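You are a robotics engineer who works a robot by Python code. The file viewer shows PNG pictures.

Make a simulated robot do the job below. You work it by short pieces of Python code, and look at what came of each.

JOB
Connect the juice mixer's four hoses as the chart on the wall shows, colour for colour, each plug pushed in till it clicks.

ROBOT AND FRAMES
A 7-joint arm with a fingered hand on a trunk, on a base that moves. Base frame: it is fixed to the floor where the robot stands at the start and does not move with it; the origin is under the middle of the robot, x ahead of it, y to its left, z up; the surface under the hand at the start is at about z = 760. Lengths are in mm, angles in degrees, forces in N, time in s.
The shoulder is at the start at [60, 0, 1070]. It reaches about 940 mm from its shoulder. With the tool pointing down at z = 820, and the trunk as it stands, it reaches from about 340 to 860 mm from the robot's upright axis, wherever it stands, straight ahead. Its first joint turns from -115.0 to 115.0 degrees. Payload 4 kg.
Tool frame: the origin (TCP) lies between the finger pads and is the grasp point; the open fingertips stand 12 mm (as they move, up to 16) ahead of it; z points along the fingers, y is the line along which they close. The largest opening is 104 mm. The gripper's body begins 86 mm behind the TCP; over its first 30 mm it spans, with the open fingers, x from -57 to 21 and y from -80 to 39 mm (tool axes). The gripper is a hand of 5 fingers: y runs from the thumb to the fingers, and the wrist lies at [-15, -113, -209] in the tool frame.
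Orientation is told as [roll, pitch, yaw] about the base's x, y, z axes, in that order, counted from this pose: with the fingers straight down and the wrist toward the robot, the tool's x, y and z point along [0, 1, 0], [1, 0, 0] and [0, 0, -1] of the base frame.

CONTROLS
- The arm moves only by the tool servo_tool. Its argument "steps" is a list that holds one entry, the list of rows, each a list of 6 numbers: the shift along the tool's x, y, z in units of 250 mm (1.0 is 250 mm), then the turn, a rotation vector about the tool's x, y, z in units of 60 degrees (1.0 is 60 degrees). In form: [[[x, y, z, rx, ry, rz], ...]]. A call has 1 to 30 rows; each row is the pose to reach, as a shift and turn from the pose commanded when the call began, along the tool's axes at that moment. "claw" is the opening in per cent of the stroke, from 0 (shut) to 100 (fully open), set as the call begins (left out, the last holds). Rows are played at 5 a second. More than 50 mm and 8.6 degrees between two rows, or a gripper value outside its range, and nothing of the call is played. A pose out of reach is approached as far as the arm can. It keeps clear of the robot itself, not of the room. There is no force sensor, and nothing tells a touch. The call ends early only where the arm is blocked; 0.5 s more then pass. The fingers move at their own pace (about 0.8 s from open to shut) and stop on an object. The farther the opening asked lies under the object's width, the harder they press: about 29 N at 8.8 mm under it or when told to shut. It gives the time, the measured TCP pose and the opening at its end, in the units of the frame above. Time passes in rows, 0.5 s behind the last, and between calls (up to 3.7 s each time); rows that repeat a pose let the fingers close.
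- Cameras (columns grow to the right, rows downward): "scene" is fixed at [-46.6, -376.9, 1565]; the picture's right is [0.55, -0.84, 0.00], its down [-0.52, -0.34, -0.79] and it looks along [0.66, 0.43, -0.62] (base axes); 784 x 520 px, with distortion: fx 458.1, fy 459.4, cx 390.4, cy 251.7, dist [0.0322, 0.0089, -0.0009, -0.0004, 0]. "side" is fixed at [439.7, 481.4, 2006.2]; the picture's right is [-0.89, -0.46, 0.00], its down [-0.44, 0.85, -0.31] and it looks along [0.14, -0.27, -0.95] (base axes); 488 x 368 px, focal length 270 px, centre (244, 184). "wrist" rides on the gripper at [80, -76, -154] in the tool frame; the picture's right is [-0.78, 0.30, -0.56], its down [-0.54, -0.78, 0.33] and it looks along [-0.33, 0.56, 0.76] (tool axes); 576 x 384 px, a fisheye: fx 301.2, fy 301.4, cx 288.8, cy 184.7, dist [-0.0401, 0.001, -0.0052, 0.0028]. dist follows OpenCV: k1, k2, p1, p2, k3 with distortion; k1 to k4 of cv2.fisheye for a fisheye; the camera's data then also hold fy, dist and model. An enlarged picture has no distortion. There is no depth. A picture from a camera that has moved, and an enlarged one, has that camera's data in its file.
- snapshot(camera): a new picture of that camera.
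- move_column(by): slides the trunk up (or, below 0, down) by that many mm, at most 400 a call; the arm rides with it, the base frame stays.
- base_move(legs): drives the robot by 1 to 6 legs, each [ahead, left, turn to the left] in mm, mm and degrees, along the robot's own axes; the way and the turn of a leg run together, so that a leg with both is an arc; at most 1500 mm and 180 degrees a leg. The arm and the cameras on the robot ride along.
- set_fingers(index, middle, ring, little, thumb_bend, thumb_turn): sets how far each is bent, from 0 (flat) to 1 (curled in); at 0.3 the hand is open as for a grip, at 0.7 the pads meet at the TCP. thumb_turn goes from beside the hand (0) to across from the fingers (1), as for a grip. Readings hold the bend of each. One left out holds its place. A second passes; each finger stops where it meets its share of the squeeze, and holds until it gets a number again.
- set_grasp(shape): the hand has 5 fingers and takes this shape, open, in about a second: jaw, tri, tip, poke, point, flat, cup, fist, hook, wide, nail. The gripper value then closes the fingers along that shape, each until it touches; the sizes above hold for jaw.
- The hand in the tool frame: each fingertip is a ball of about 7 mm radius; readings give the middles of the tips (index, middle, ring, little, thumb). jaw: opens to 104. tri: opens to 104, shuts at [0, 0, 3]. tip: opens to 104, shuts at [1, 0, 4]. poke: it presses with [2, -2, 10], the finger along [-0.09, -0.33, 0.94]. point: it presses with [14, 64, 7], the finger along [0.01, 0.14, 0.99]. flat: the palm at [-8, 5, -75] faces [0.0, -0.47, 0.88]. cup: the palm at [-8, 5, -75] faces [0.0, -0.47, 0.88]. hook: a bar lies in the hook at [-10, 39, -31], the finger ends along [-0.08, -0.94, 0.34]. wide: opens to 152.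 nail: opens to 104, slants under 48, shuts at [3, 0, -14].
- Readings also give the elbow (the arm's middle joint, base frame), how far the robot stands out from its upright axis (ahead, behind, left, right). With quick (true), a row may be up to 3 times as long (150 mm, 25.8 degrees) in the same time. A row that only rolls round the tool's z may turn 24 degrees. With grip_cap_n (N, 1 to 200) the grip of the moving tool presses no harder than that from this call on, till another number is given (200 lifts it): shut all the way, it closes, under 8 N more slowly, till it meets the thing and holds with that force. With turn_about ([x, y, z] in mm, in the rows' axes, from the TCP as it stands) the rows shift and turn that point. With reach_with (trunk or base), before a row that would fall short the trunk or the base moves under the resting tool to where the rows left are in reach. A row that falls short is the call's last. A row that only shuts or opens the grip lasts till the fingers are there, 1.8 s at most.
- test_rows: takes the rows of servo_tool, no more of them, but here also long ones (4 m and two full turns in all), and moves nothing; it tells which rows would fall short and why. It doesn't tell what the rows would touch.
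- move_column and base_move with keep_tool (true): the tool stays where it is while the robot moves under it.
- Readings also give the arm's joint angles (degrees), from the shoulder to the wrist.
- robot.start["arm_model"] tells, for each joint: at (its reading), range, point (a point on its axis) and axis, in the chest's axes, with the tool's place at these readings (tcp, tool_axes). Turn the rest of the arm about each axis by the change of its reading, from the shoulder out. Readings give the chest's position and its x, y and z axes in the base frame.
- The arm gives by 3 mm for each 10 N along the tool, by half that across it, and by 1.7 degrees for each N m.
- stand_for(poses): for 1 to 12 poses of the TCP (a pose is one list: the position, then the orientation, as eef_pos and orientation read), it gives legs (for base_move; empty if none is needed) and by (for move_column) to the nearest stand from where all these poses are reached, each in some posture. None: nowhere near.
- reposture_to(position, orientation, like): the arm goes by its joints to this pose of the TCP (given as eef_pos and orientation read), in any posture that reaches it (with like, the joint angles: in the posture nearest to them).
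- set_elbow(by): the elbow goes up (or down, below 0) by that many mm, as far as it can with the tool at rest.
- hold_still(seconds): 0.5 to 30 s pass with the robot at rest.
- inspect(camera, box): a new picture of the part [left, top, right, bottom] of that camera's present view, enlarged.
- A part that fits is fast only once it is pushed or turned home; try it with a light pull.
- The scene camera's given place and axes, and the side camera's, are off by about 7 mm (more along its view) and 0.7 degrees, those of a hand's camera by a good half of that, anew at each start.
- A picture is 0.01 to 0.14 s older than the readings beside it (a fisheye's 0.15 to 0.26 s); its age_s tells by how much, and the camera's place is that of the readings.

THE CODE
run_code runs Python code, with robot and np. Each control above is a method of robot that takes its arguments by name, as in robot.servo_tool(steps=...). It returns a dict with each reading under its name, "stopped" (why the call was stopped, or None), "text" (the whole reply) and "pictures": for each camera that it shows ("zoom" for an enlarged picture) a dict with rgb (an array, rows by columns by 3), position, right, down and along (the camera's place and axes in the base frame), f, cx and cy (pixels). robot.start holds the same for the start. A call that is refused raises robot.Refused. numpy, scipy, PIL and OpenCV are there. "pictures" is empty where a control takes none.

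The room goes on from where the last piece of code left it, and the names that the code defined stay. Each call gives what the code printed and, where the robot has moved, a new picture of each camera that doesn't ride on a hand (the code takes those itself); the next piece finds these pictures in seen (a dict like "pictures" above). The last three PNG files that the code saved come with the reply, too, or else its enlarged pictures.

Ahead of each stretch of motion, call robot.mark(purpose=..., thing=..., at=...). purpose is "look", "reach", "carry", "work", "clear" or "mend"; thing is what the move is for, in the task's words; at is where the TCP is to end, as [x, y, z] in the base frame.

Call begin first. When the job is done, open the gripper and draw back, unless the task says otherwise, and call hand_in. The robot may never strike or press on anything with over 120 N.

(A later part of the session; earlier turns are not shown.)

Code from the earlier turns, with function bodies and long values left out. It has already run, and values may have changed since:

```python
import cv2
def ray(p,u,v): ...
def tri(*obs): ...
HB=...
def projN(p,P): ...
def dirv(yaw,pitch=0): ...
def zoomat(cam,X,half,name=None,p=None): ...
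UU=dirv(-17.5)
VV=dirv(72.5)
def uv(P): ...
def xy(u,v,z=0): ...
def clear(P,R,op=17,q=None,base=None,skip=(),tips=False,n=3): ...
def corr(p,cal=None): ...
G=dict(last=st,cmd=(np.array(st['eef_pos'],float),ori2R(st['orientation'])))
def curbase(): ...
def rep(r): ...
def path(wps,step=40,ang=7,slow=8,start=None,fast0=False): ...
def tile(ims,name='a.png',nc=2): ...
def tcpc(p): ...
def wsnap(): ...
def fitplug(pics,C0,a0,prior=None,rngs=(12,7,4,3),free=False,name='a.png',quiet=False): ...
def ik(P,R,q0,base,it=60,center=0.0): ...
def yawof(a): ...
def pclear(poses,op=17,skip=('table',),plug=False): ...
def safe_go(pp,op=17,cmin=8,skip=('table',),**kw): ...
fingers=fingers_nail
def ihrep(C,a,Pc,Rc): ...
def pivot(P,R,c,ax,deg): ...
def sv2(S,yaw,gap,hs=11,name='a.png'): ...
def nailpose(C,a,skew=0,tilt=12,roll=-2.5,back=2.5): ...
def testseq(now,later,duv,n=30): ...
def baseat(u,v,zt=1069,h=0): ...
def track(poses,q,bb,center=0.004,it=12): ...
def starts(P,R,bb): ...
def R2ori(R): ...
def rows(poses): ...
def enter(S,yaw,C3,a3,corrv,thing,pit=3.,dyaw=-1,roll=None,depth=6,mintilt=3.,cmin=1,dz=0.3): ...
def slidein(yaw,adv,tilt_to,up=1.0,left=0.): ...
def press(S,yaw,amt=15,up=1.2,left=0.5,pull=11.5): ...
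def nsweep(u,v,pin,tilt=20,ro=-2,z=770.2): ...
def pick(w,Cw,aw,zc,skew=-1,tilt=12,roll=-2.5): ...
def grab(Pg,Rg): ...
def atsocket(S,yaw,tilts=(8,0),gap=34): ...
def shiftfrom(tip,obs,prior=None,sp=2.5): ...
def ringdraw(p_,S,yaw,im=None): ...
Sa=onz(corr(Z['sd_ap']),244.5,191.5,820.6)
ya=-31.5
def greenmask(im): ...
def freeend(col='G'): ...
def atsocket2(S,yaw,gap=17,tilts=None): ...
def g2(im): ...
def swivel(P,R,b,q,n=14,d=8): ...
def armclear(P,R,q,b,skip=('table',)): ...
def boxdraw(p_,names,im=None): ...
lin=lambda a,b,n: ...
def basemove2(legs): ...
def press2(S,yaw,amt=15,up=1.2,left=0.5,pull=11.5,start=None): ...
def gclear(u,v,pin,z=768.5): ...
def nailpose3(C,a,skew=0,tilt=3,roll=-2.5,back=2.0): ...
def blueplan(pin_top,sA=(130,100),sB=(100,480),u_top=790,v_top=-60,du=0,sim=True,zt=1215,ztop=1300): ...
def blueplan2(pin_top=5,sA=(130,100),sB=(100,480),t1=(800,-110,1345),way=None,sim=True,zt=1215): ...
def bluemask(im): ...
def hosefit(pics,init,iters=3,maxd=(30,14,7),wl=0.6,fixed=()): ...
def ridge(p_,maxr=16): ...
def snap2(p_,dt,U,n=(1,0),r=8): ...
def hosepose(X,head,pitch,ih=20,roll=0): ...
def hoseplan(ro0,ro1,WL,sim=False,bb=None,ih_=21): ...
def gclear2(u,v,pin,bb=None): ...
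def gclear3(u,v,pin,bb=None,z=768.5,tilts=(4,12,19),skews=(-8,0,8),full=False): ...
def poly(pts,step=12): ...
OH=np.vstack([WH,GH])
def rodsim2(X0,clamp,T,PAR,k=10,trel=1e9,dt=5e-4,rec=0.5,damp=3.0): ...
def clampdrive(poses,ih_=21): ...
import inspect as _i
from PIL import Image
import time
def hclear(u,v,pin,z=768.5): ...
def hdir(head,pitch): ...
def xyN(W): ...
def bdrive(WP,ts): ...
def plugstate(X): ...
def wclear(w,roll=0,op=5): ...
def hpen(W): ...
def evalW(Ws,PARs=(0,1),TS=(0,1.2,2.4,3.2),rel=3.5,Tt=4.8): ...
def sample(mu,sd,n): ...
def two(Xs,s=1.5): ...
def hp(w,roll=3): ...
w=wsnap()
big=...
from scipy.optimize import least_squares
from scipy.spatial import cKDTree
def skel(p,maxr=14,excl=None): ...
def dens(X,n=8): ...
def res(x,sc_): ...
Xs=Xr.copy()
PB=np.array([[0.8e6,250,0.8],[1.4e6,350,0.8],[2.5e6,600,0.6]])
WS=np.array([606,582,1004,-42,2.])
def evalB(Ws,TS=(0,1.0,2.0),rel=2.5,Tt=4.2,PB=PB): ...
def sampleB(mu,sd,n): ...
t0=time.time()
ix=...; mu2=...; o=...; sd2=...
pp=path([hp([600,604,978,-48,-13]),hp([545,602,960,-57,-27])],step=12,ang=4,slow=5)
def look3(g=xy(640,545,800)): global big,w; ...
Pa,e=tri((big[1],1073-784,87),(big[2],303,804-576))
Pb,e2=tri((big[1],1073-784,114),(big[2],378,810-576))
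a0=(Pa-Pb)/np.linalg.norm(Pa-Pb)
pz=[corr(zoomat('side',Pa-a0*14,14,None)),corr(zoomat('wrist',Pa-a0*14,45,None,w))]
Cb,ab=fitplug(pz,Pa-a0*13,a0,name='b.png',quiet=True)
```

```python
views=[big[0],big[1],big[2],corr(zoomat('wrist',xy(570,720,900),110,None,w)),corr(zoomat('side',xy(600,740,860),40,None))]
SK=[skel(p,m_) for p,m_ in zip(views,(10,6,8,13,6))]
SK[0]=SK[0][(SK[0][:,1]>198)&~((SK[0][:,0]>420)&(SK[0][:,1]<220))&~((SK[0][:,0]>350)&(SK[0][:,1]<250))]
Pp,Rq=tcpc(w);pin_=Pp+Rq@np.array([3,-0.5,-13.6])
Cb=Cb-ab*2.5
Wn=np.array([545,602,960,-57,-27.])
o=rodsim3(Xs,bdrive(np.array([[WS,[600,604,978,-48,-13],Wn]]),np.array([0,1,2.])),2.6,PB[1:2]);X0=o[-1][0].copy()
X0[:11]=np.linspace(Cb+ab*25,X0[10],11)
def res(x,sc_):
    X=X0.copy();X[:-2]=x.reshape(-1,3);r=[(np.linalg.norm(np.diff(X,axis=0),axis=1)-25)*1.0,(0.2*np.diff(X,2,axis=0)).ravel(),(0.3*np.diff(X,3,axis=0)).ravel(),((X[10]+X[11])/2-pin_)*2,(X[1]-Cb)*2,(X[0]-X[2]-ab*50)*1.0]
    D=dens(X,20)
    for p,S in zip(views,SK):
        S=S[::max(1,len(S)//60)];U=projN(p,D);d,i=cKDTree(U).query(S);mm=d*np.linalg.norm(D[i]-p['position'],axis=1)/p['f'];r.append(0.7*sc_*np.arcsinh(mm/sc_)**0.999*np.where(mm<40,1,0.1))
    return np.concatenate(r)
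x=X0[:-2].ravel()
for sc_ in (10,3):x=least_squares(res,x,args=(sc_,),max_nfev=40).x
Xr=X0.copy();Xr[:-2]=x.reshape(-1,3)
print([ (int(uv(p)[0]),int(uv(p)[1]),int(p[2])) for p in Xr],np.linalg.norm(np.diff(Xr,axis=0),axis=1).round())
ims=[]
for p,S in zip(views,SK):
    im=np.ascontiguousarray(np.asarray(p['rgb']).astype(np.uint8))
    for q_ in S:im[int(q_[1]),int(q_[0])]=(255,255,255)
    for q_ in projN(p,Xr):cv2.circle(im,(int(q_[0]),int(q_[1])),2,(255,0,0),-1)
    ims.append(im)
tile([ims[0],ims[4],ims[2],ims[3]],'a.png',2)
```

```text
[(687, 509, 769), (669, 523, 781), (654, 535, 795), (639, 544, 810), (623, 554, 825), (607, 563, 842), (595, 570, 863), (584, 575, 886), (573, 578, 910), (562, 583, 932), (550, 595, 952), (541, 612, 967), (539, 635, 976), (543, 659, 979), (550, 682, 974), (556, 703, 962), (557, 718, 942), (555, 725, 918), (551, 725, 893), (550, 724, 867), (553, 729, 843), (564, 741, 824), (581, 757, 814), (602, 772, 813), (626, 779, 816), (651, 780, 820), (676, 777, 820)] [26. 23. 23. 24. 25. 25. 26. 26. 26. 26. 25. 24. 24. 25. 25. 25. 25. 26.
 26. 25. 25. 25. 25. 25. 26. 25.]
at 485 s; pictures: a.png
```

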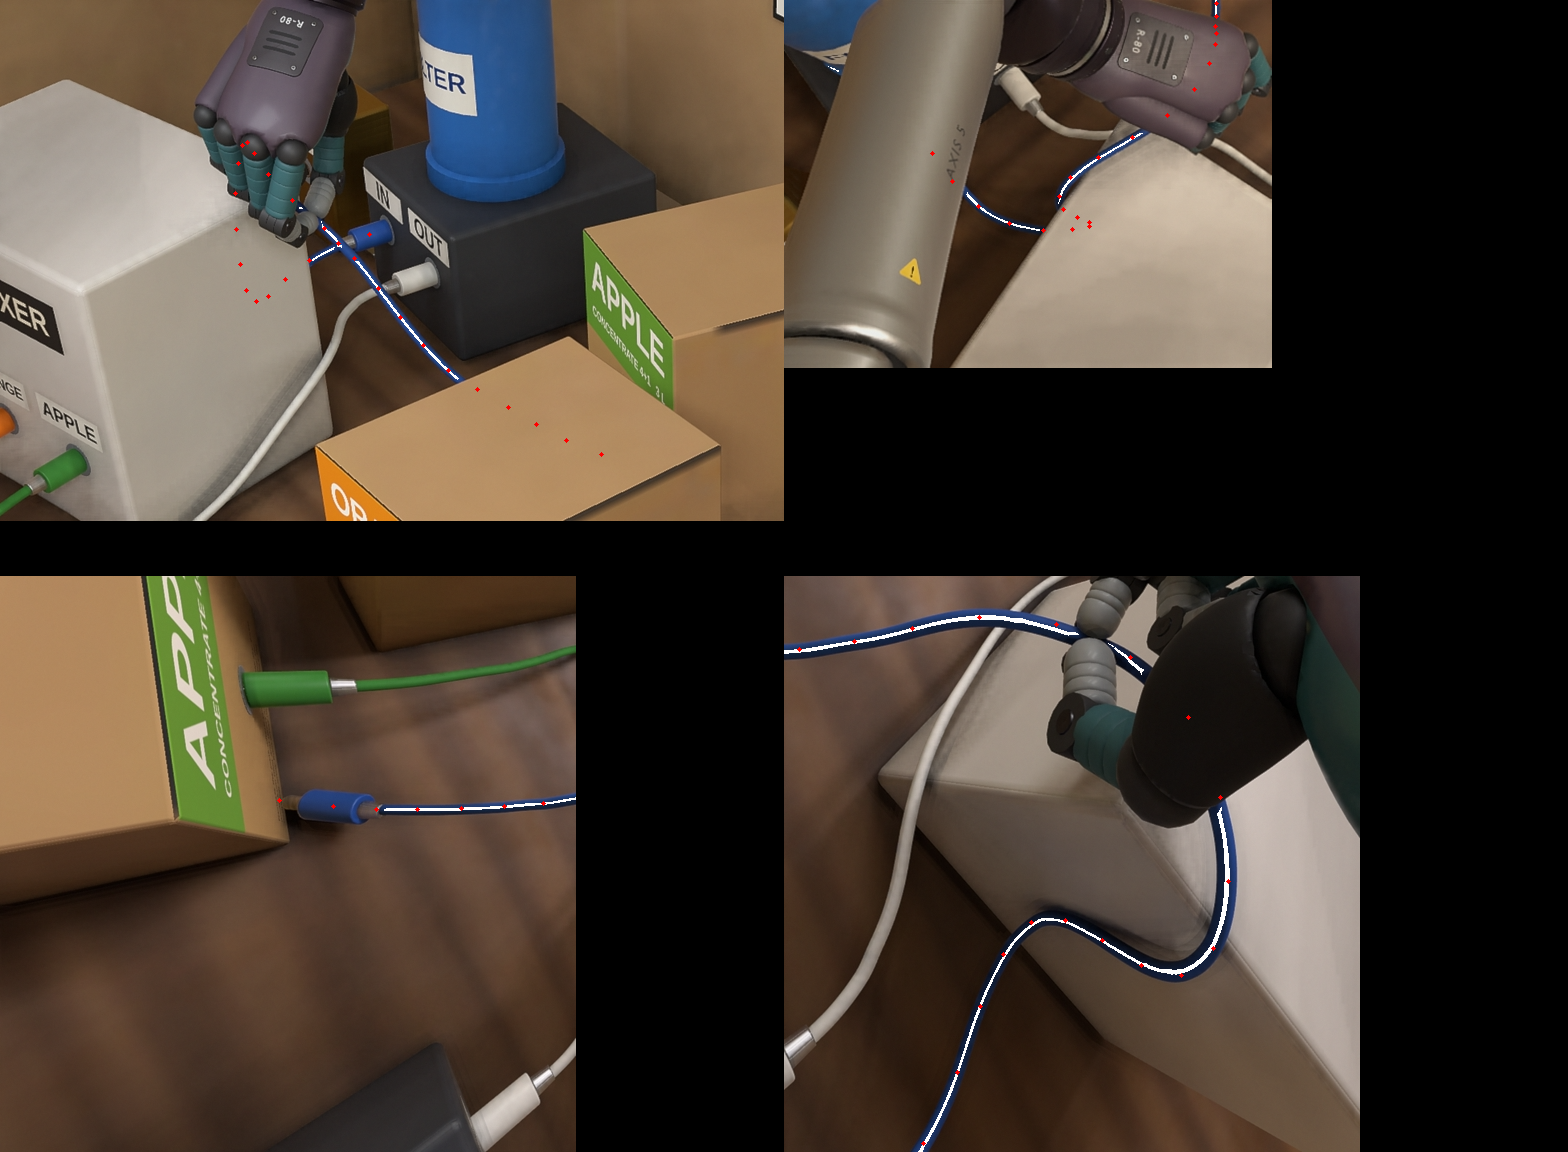

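```python
Xs=Xr.copy()
for it in range(300):
    e=np.diff(Xs,axis=0);L=np.linalg.norm(e,axis=1,keepdims=True);c_=(L-25)*e/L*0.4;Xs[:-2]+=c_[:-1];Xs[1:-2]-=c_[:-2]
WS=Wn
C_=[[545,602,960,-57,-27],[520,602,958,-55,-30],[505,600,955,-55,-30],[520,615,968,-58,-30],[505,615,970,-58,-30],[510,590,935,-52,-32],[495,590,935,-55,-32],[520,630,978,-60,-30],[505,580,915,-55,-32],[490,575,900,-60,-32],[490,600,950,-70,-32],[535,625,974,-65,-32]]
Ws=np.array([[WS,c] for c in C_],float)
PB4=np.array([[0.6e6,200,0.8],[1.0e6,250,1.0],[1.5e6,350,0.8],[2.5e6,600,0.6]])
sc,s,o=evalB(Ws,TS=(0,1.0),rel=1.5,Tt=3.5,PB=PB4)
pre=plugstate(o[1]).reshape(len(Ws),4,5)
for i in range(len(Ws)):print(C_[i],[wclear(C_[i],r,25)[1] for r in (3,12)],sc[i].round(),'pre',pre[i][1][[0,1,3,4]].round(),s[i][:,[0,1,3,4]].round().astype(int).tolist())
Image.fromarray(np.vstack([two(o[-1][4:8]),two(o[-1][24:28])])).save('a.png')
```

```text
[545, 602, 960, -57, -27] [21, 22] [28. 26. 23. 23.] pre [655. 517. -17. -34.] [[653, 519, -23, -11], [653, 513, -20, -12], [649, 508, -22, -12], [651, 509, -22, -16]]
[520, 602, 958, -55, -30] [13, 14] [34. 34. 26. 27.] pre [650. 519. -22. -40.] [[644, 522, -24, -11], [646, 526, -17, -12], [640, 510, -22, -12], [642, 511, -19, -15]]
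[505, 600, 955, -55, -30] [12, 12] [35. 31. 27. 27.] pre [640. 522. -20. -38.] [[634, 526, -23, -11], [634, 517, -15, -12], [632, 513, -21, -12], [633, 513, -17, -14]]
[520, 615, 968, -58, -30] [6, 11] [34. 33. 30. 23.] pre [635. 528. -27. -45.] [[628, 532, -19, -11], [630, 526, -19, -12], [625, 521, -19, -12], [622, 517, -20, -24]]
[505, 615, 970, -58, -30] [6, 11] [29. 26. 20. 17.] pre [619. 533. -24. -46.] [[613, 536, -29, -12], [616, 540, -20, -12], [611, 529, -16, -17], [608, 521, -18, -23]]
[510, 590, 935, -52, -32] [12, 12] [28. 28. 26. 23.] pre [652. 515. -12. -19.] [[653, 518, -23, 0], [650, 515, -21, -11], [652, 512, -16, -12], [655, 509, -18, -16]]
[495, 590, 935, -55, -32] [8, 7] [33. 29. 29. 26.] pre [650. 516. -14. -28.] [[644, 520, -21, -11], [646, 515, -15, -10], [646, 515, -17, -12], [649, 511, -17, -16]]
[520, 630, 978, -60, -30] [12, 11] [24.  3. 15.  4.] pre [617. 540. -31. -51.] [[608, 542, -25, -12], [612, 539, -6, -12], [606, 533, -17, -18], [602, 529, -12, -24]]
[505, 580, 915, -55, -32] [13, 15] [26. 26. 23. 22.] pre [652. 514.  -2. -11.] [[652, 514, -13, 5], [651, 514, -12, -9], [651, 507, -13, -11], [654, 505, -14, -12]]
[490, 575, 900, -60, -32] [13, 15] [ 27. -19.  21.  16.] pre [652. 511.   2. -11.] [[654, 516, -21, 7], [663, 518, -96, -3], [643, 505, -29, -12], [649, 494, -15, -12]]
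[490, 600, 950, -70, -32] [13, 9] [ 2. 29. 28. 23.] pre [625. 523. -15. -34.] [[619, 525, -1, 4], [621, 523, -16, -12], [620, 520, -17, -19], [618, 513, -15, -16]]
[535, 625, 974, -65, -32] [10, 15] [33. 32. 30. 22.] pre [635. 531. -33. -48.] [[625, 532, -34, -12], [626, 530, -18, -13], [623, 526, -24, -17], [619, 521, -22, -26]]
at 485 s; pictures: a.png
```

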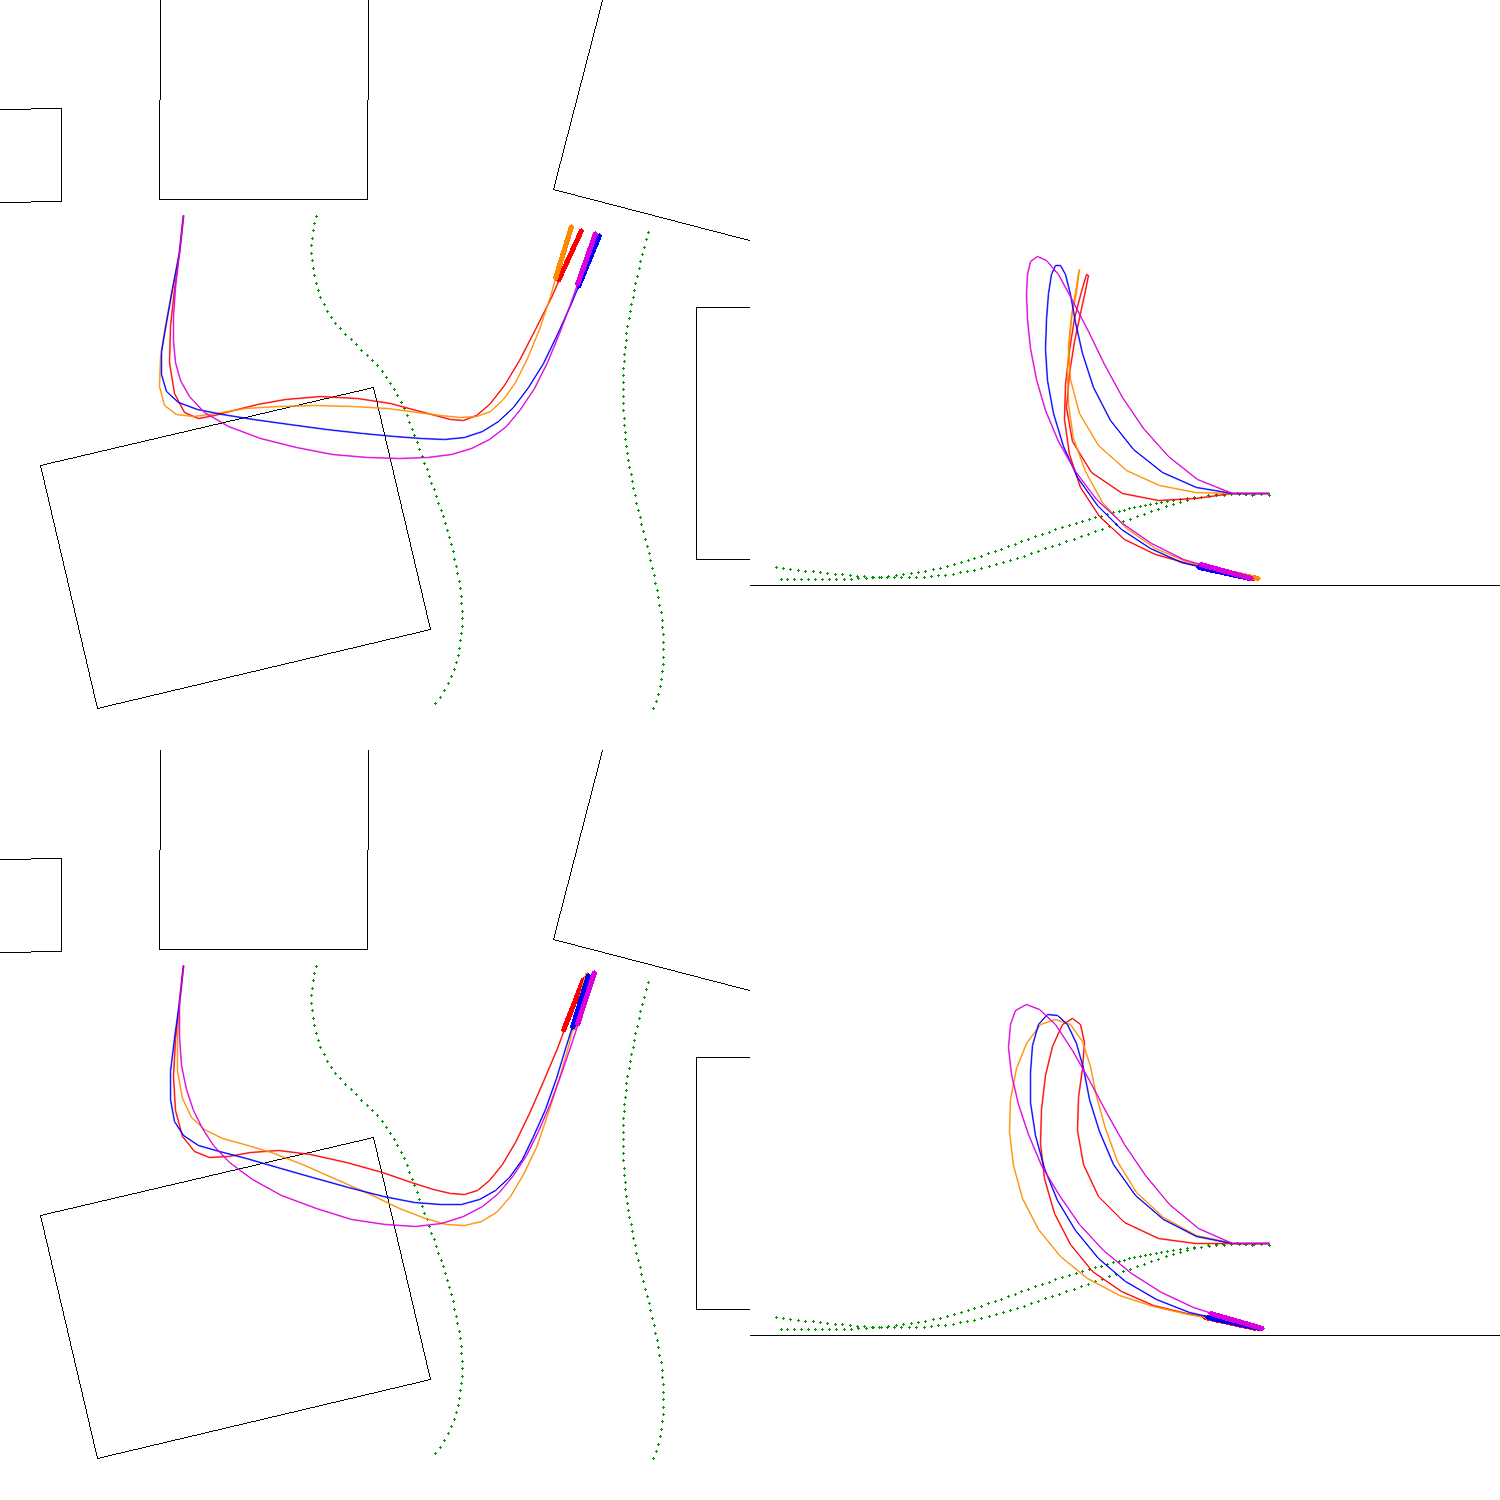

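```python
We=[522,607,965,-58,-26]
pp=path([hp(We,9)],step=8,ang=3,slow=4)
print(pclear(pp,op=27).round(),pclear(pp,op=3).round())
robot.mark(purpose='mend',thing='blue hose plug',at=[float(x) for x in pp[-1][0]])
safe_go(pp+[pp[-1]],op=5)
look3()
```

```text
[19. 17. 15. 14. 13.] [22. 21. 19. 17. 16.]
 6 rows; end q [-30.  66. -62. 105.  43.  72. 111.] err 0 margin 38 jump 2 ('mixer', 16, 4)
t 486.6 pos [681.3, 426.7, 951.9] ori [-5.1, 8.9, -165.7] w 0.2 q [-30.1, 65.5, -62.5, 106.3, 42.7, 71.3, 111.3] base [291.9, 554.3, 0.0] 1214.4 stopped None
at 487 s; pictures: scene, side, a.png
```

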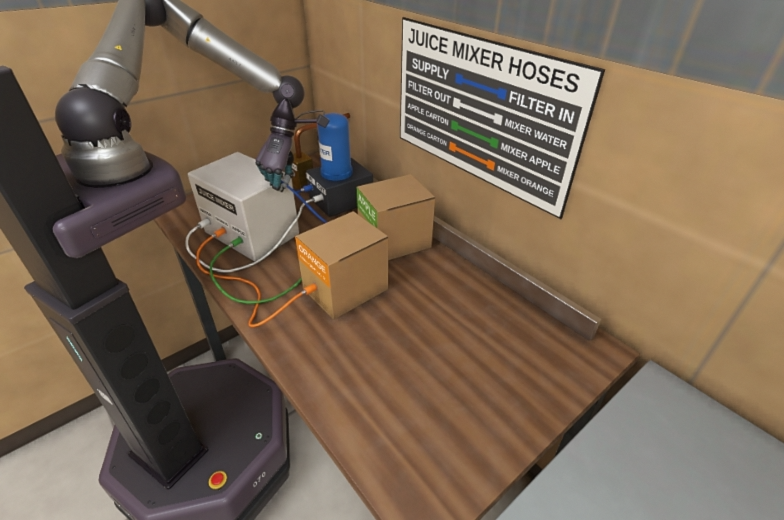

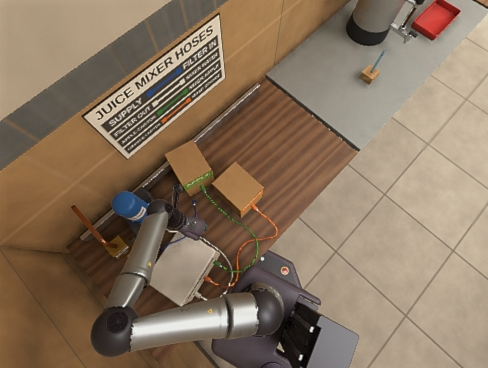

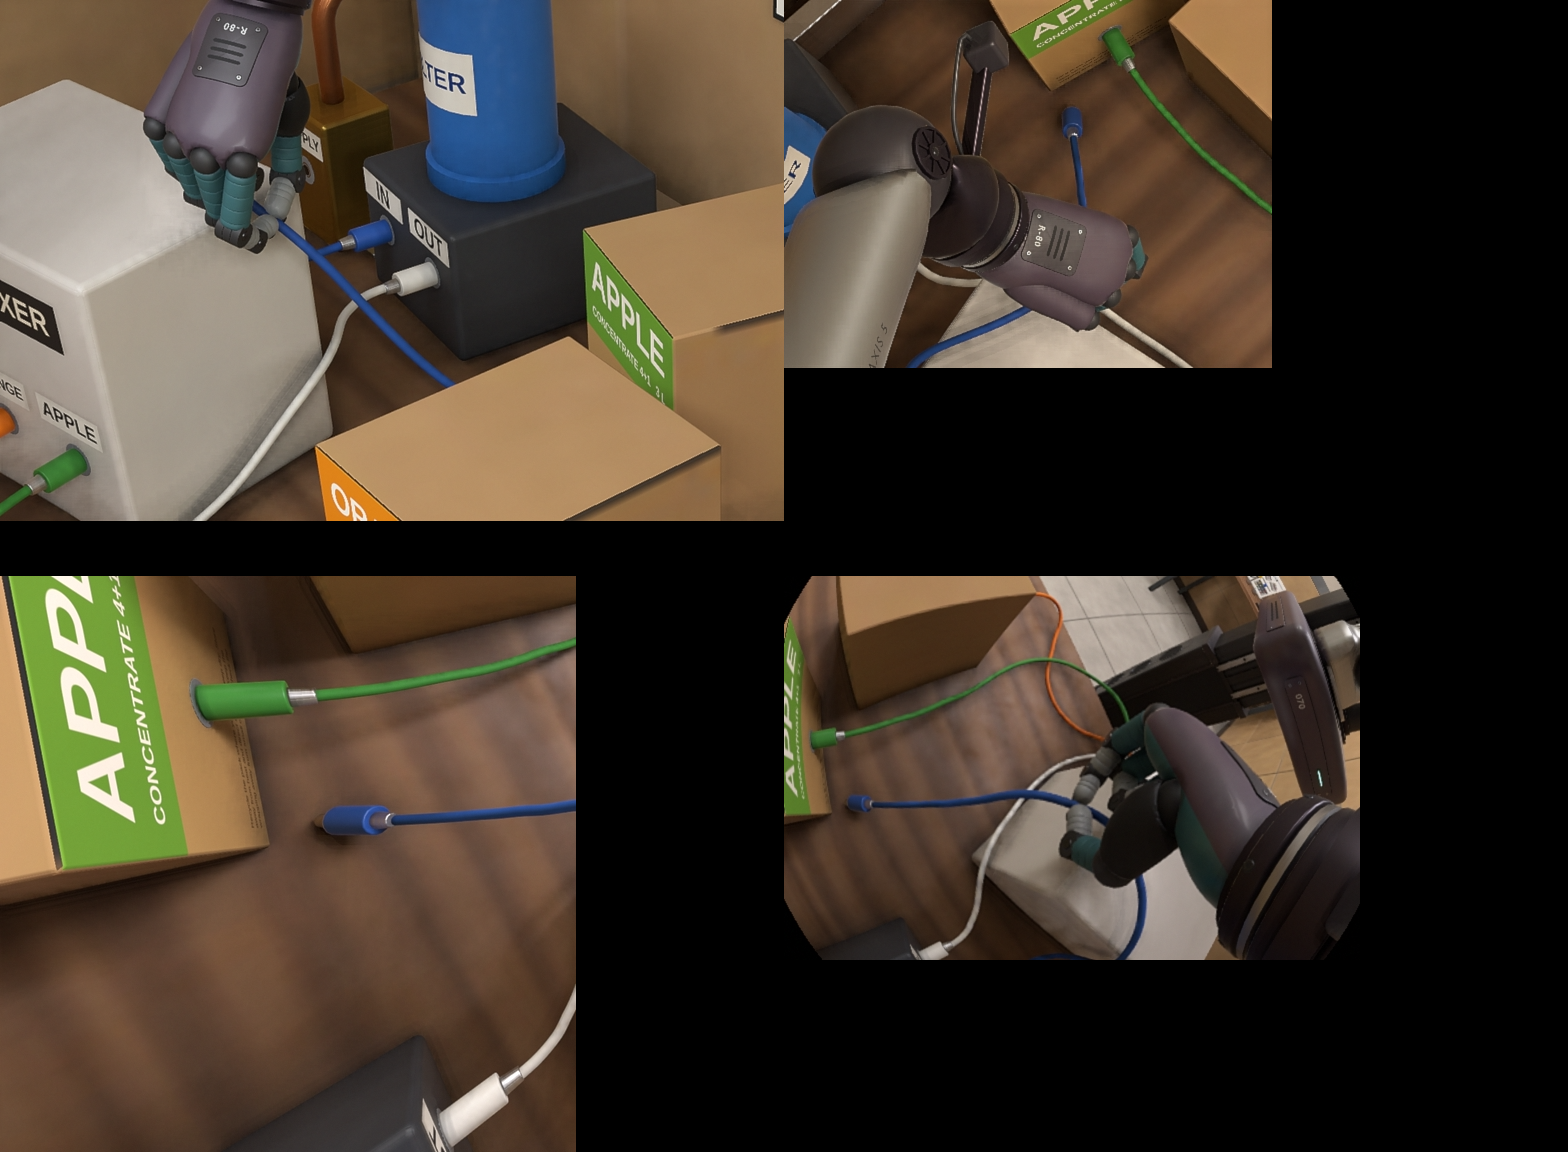

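```python
P0_,R0_=G['cmd']
Pt,Rt=nailpose(xy(645,537,768.5),dirv(-28-17.5),0,8,-2)
Pv=xy(622,548,985)
pp=[(P0_,R0_)]*3+path([(P0_+[0,0,30]+UU*8,R0_),(Pv,Rt)],step=25,ang=6,slow=8)
print(pclear(pp,op=27).round())
robot.mark(purpose='clear',thing='blue hose',at=[float(x) for x in Pv])
safe_go(pp,op=27,claw=27)
look3()
```

```text
[13. 13. 13. 22. 38. 38. 42. 50. 64. 79. 88. 93.]
 12 rows; end q [-31.  73. -68.  95.  29.  59. 101.] err 0 margin 40 jump 3 ('mixer', 13, 0)
t 490.4 pos [756.2, 335.5, 983.6] ori [8.0, -2.2, -135.8] w 29.5 q [-30.7, 71.8, -67.4, 95.6, 28.5, 58.6, 102.0] base [291.9, 554.3, 0.0] 1214.4 stopped None
at 490 s; pictures: scene, side, a.png
```

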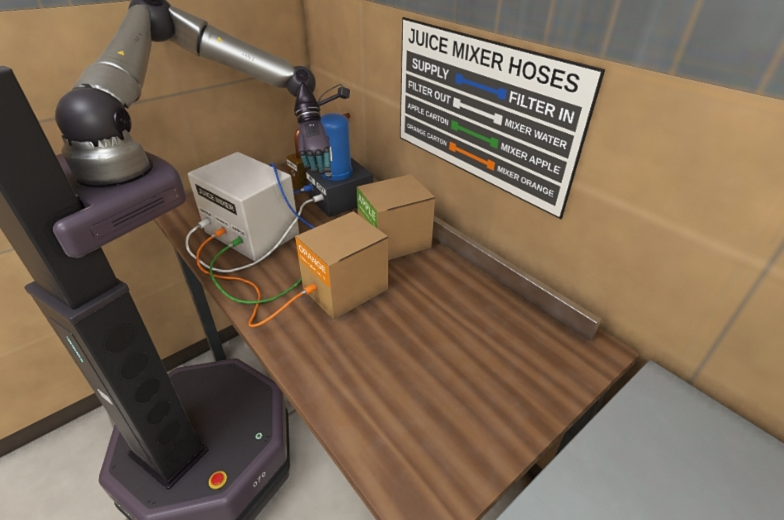

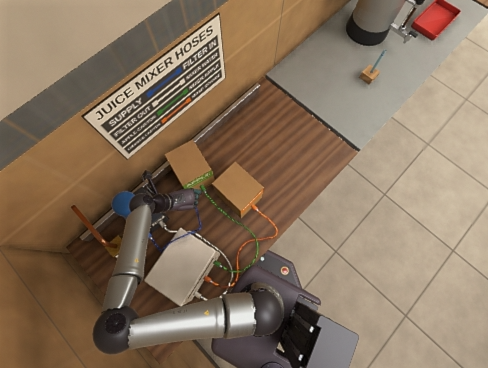

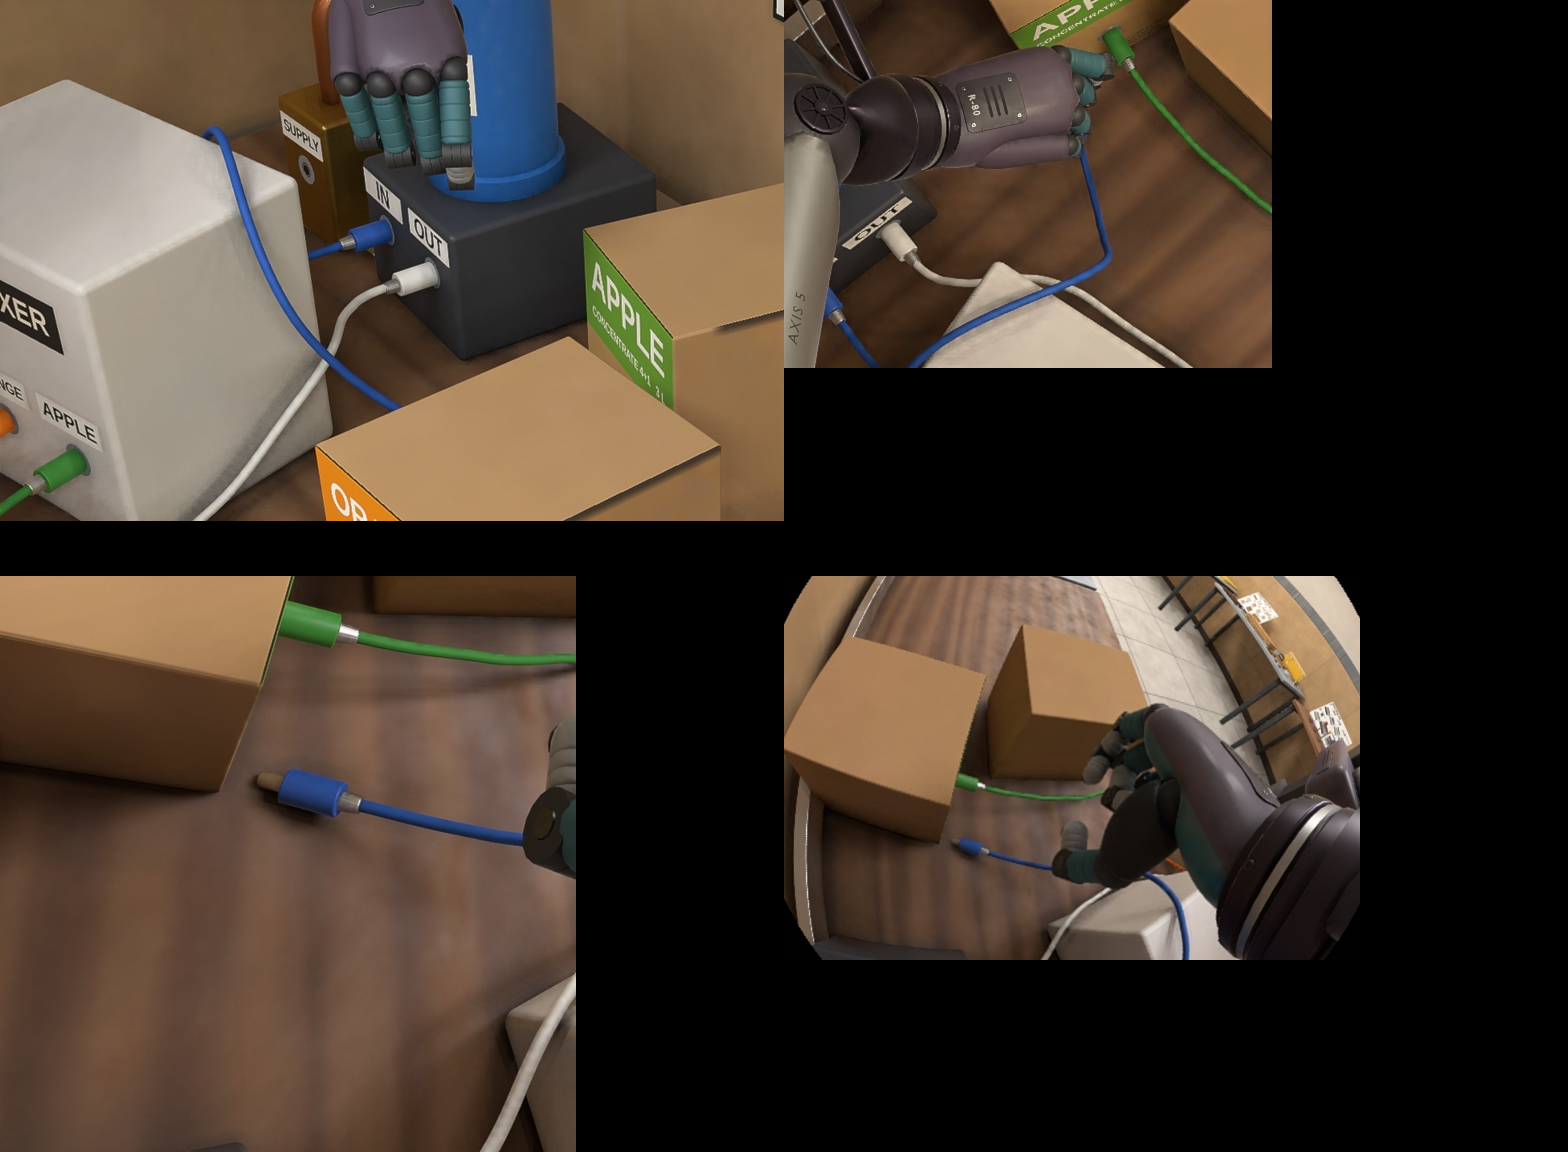

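```python
o_,d_=ray(big[2],312,793-576);Cg=o_+d_*(771-o_[2])/d_[2];print(uv(Cg))
pw=corr(zoomat('wrist',Cg,45,None,w))
def prz(z,pit,wz=1,wp=0.3):return lambda C,a:[(C[2]-z)*wz,(np.degrees(np.arcsin(a[2]))-pit)*wp]
Cb,ab=fitplug([pw],Cg,hdir(-22,-12),prior=lambda C,a:[(C[2]-770.8)*0.7],name='b.png',quiet=True)
print(uv(Cb),Cb[2],yawof(ab)+17.5,np.degrees(np.arcsin(ab[2])),'tip',uv(Cb+ab*27.7),(Cb+ab*27.7)[2])
views=[big[0],big[1],big[2],corr(zoomat('wrist',xy(560,660,900),130,None,w)),corr(zoomat('side',xy(600,740,860),40,None))]
SK=[skel(p,m_) for p,m_ in zip(views,(10,6,8,13,6))]
SK[0]=SK[0][(SK[0][:,0]<400)&~((SK[0][:,0]>350)&(SK[0][:,1]<250))]
o=rodsim3(Xs,bdrive(np.array([[WS,We]],float),np.array([0,1.])),3.2,PB4[1:2],trel=1.5);X0=o[-1][0].copy();X0[:6]+=np.outer(np.linspace(1,0,6),Cb-X0[1])
def res(x,sc_):
    X=X0.copy();X[:-2]=x.reshape(-1,3);r=[(np.linalg.norm(np.diff(X,axis=0),axis=1)-25)*1.0,(0.2*np.diff(X,2,axis=0)).ravel(),(0.3*np.diff(X,3,axis=0)).ravel(),(X[1]-Cb)*2,(X[0]-X[2]-ab*50)*0.3]
    D=dens(X,20)
    for p,S in zip(views,SK):
        if len(S)==0:continue
        S=S[::max(1,len(S)//60)];U=projN(p,D);d,i=cKDTree(U).query(S);mm=d*np.linalg.norm(D[i]-p['position'],axis=1)/p['f'];r.append(0.7*sc_*np.arcsinh(mm/sc_)**0.999*np.where(mm<40,1,0.1))
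    return np.concatenate(r)
x=X0[:-2].ravel()
for sc_ in (10,3):x=least_squares(res,x,args=(sc_,),max_nfev=40).x
Xr=X0.copy();Xr[:-2]=x.reshape(-1,3)
print([ (int(uv(p)[0]),int(uv(p)[1]),int(p[2])) for p in Xr],np.linalg.norm(np.diff(Xr,axis=0),axis=1).round())
ims=[]
for p,S in zip(views,SK):
    im=np.ascontiguousarray(np.asarray(p['rgb']).astype(np.uint8))
    for q_ in S:im[int(q_[1]),int(q_[0])]=(255,255,255)
    for q_ in projN(p,Xr):cv2.circle(im,(int(q_[0]),int(q_[1])),2,(255,0,0),-1)
    ims.append(im)
tile([ims[0],ims[1],ims[2],ims[3]],'a.png',2)
```

```text
[654.5 533.7]
[654.5 533.2] 770.5491099570104 -21.802216657975855 -10.674167367752354 tip [679.8 523.1] 765.4184170315866
[(677, 524, 766), (654, 533, 770), (635, 542, 782), (618, 551, 797), (600, 560, 811), (579, 569, 823), (560, 578, 837), (545, 585, 856), (531, 589, 878), (521, 593, 902), (515, 601, 925), (514, 615, 946), (518, 634, 961), (525, 656, 971), (534, 681, 976), (542, 705, 974), (547, 728, 965), (549, 748, 950), (550, 762, 930), (552, 770, 906), (556, 774, 882), (566, 776, 859), (582, 778, 840), (603, 780, 827), (626, 780, 821), (651, 780, 820), (676, 777, 820)] [25. 24. 25. 25. 25. 25. 26. 26. 26. 25. 25. 25. 26. 26. 25. 25. 25. 25.
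 25. 25. 25. 25. 25. 25. 25. 25.]
at 490 s; pictures: b.png, a.png
```

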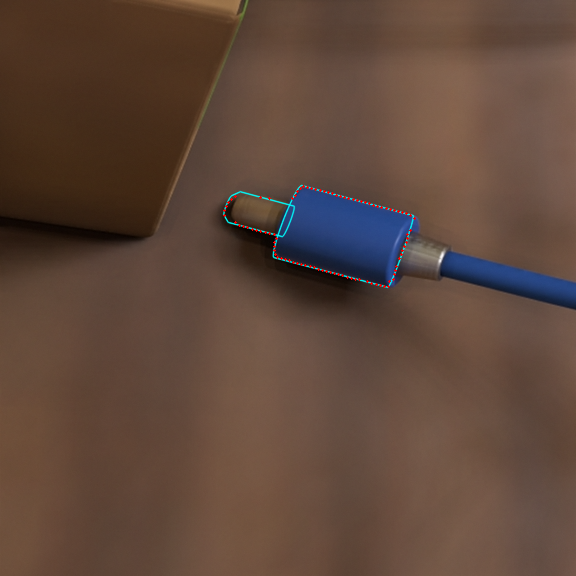

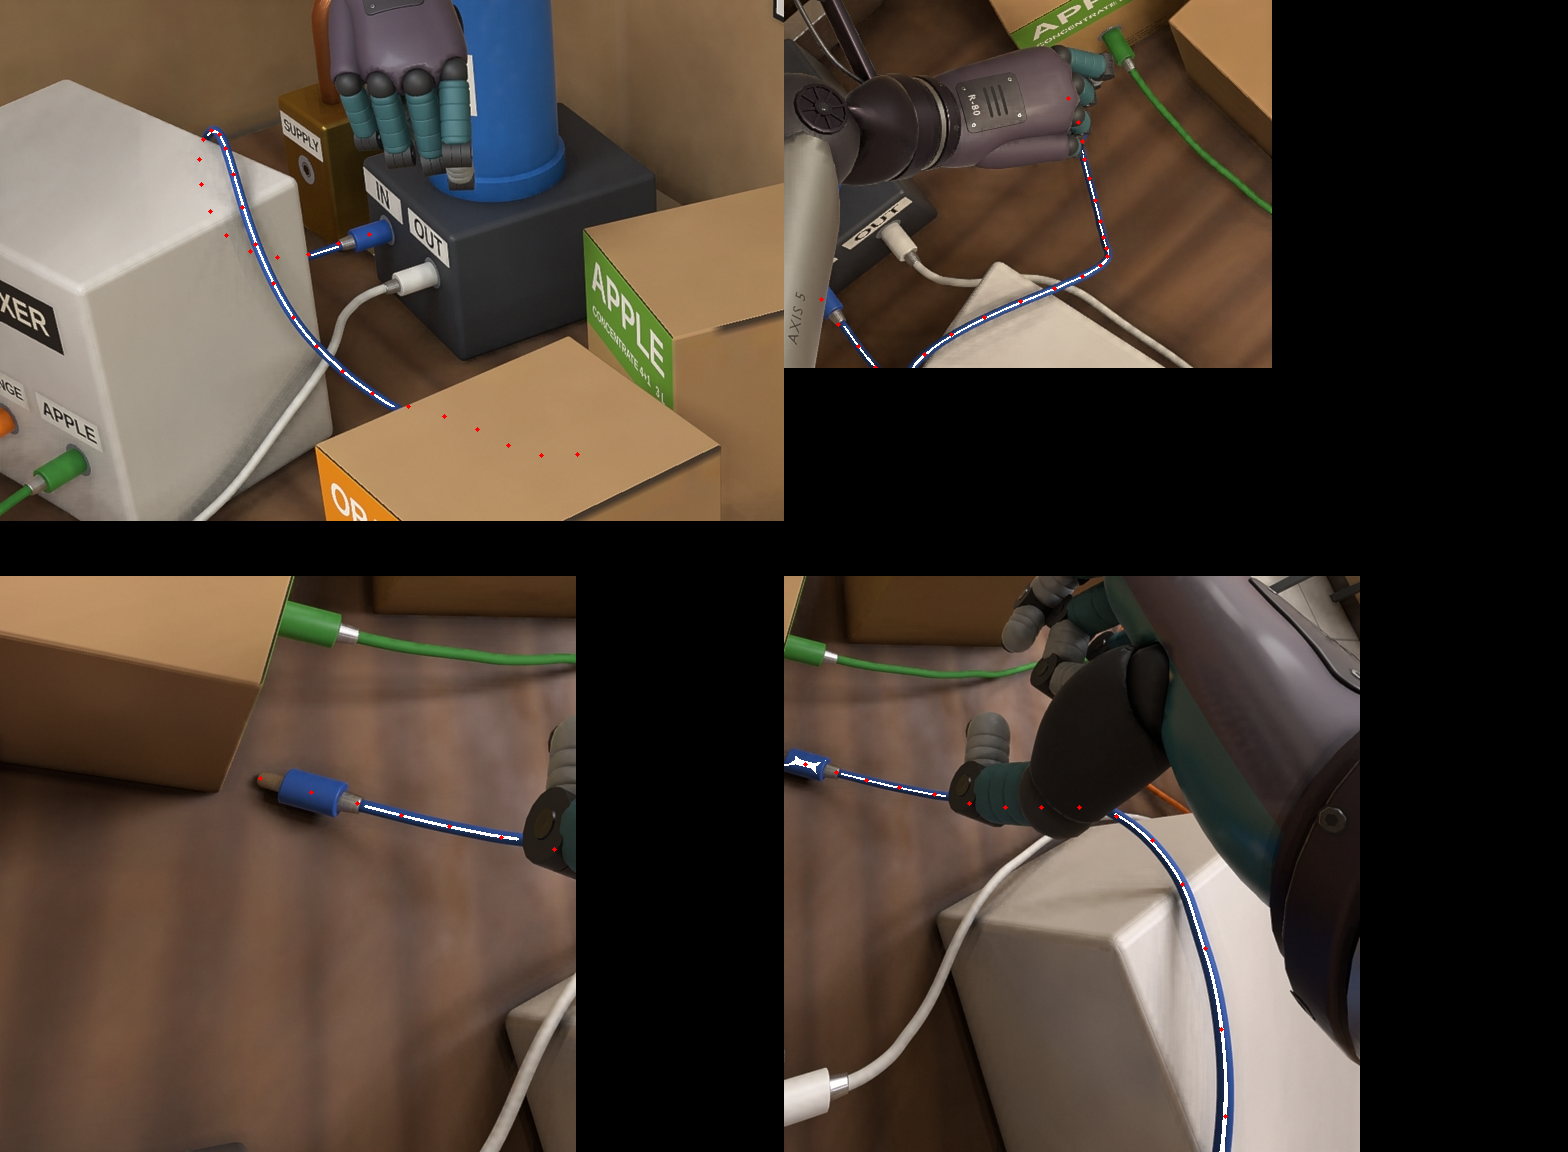

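```python
print(HB.round())
# green hose and plug, from the present pictures
gv_=[corr(zoomat('side',xy(620,480,810),25,None)),corr(zoomat('wrist',xy(630,480,810),70,None,w))]
GH=OH[(OH@VV<520)&(OH@UU>480)]
ims=[]
for p in gv_:
    im=np.ascontiguousarray(np.asarray(p['rgb']).astype(np.uint8))
    for q_ in projN(p,GH[::3]):cv2.circle(im,(int(q_[0]),int(q_[1])),1,(255,0,0),-1)
    ims.append(im)
tile(ims,'a.png',2)
GP=np.array([Sa-dirv(ya)*s_ for s_ in np.linspace(0,40,9)]);print(uv(GP[0]),uv(GP[-1]))
def hoseclear(P,R,op,H,r=2.7):
    S=np.vstack([HB,fingers(op)]);X=P+S[:,:3]@R.T;d=np.linalg.norm(X[:,None]-H[None],axis=2)-S[:,3:4]-r;i,j=np.unravel_index(d.argmin(),d.shape);return round(d.min()),S[i,:3].round().tolist()
for sk in (-8,0,8):
  for tl in (0,4,10):
    P_,R_=nailpose3(Cb,ab,sk,tl);q_,e=ik(P_,R_,np.array(G['last']['joint angles']),curbase(),it=30)
    print(sk,tl,round(P_[2],1),clear(P_,R_,27,skip=('table',),tips=True,n=2),armclear(P_,R_,q_,curbase()),'green hose',hoseclear(P_,R_,27,GH),'plug',hoseclear(P_,R_,27,GP,8.5)[0],'blue',hoseclear(P_,R_,27,dens(Xr[3:])),q_.round())
```

```text
[[ -15. -113. -209.   41.]
 [ -15. -102. -194.   40.]
 [ -15.  -90. -179.   40.]
 [ -15.  -79. -164.   39.]
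 [ -15.  -68. -149.   38.]
 [  84.  -83. -163.   21.]
 [  84.  -83. -163.    8.]
 [  66.  -82. -164.    8.]
 [  47.  -82. -164.    8.]
 [  28.  -81. -164.    8.]
 [  10.  -80. -165.    8.]
 [   2.  -45. -120.   19.]
 [   4.  -29. -111.   18.]
 [   5.  -12. -102.   17.]
 [   6.    4.  -94.   16.]
 [   8.   20.  -85.   15.]
 [ -36.  -45. -120.   20.]
 [ -38.  -30. -112.   19.]
 [ -39.  -15. -105.   18.]
 [ -40.    0.  -98.   17.]
 [ -42.   15.  -90.   16.]
 [ -17.  -45. -122.   22.]
 [ -17.  -28. -114.   20.]
 [ -17.  -12. -105.   19.]
 [ -17.    5.  -96.   18.]
 [ -17.   22.  -88.   16.]
 [   3.  -42. -105.   17.]
 [   3.  -44.  -92.   16.]
 [   2.  -47.  -80.   15.]
 [   2.  -50.  -68.   14.]
 [   2.  -52.  -55.   13.]]
[678.3 464.8] [639.4 474.4]
-8 0 757.5 [('cyl', 16), ('apple', 19)] ('cyl', 20) green hose (14, [6.0, 40.0, -51.0]) plug 10 blue (-2, [-40.0, -3.0, -48.0]) [-13.  98. -54.  66.  35.  60. 112.]
-8 4 757.4 [('cyl', 18), ('apple', 25)] ('cyl', 23) green hose (15, [6.0, 40.0, -51.0]) plug 11 blue (-3, [-40.0, -3.0, -48.0]) [-16.  98. -55.  68.  36.  56. 114.]
-8 10 757.3 [('cyl', 25), ('filter', 30)] ('cyl', 29) green hose (16, [6.0, 40.0, -51.0]) plug 14 blue (-2, [-40.0, -3.0, -48.0]) [-19.  99. -56.  72.  37.  51. 118.]
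0 0 757.5 [('apple', 21), ('cyl', 22)] ('cyl', 27) green hose (14, [6.0, 40.0, -51.0]) plug 8 blue (-6, [-40.0, -3.0, -48.0]) [-16.  97. -53.  70.  34.  53. 106.]
0 4 757.4 [('apple', 27), ('cyl', 28)] ('cyl', 33) green hose (14, [6.0, 40.0, -51.0]) plug 9 blue (-9, [-40.0, -3.0, -48.0]) [-18.  97. -54.  73.  35.  49. 108.]
0 10 757.3 [('apple', 35), ('filter', 35)] ('mixer', 29) green hose (15, [6.0, 40.0, -51.0]) plug 11 blue (-5, [-40.0, -3.0, -48.0]) [-21.  98. -54.  77.  37.  44. 111.]
8 0 757.5 [('apple', 20), ('cyl', 33)] ('cyl', 38) green hose (14, [6.0, 40.0, -51.0]) plug 8 blue (-5, [-40.0, -3.0, -48.0]) [-18.  96. -52.  74.  33.  46. 100.]
8 4 757.4 [('apple', 25), ('filter', 40)] ('mixer', 33) green hose (14, [6.0, 40.0, -51.0]) plug 8 blue (-6, [-40.0, -3.0, -48.0]) [-20.  97. -52.  77.  34.  42. 102.]
8 10 757.3 [('mixer', 29), ('apple', 32)] ('mixer', 18) green hose (14, [6.0, 40.0, -51.0]) plug 9 blue (-3, [-40.0, -3.0, -48.0]) [-23.  97. -53.  81.  37.  36. 105.]
at 490 s; pictures: a.png
```

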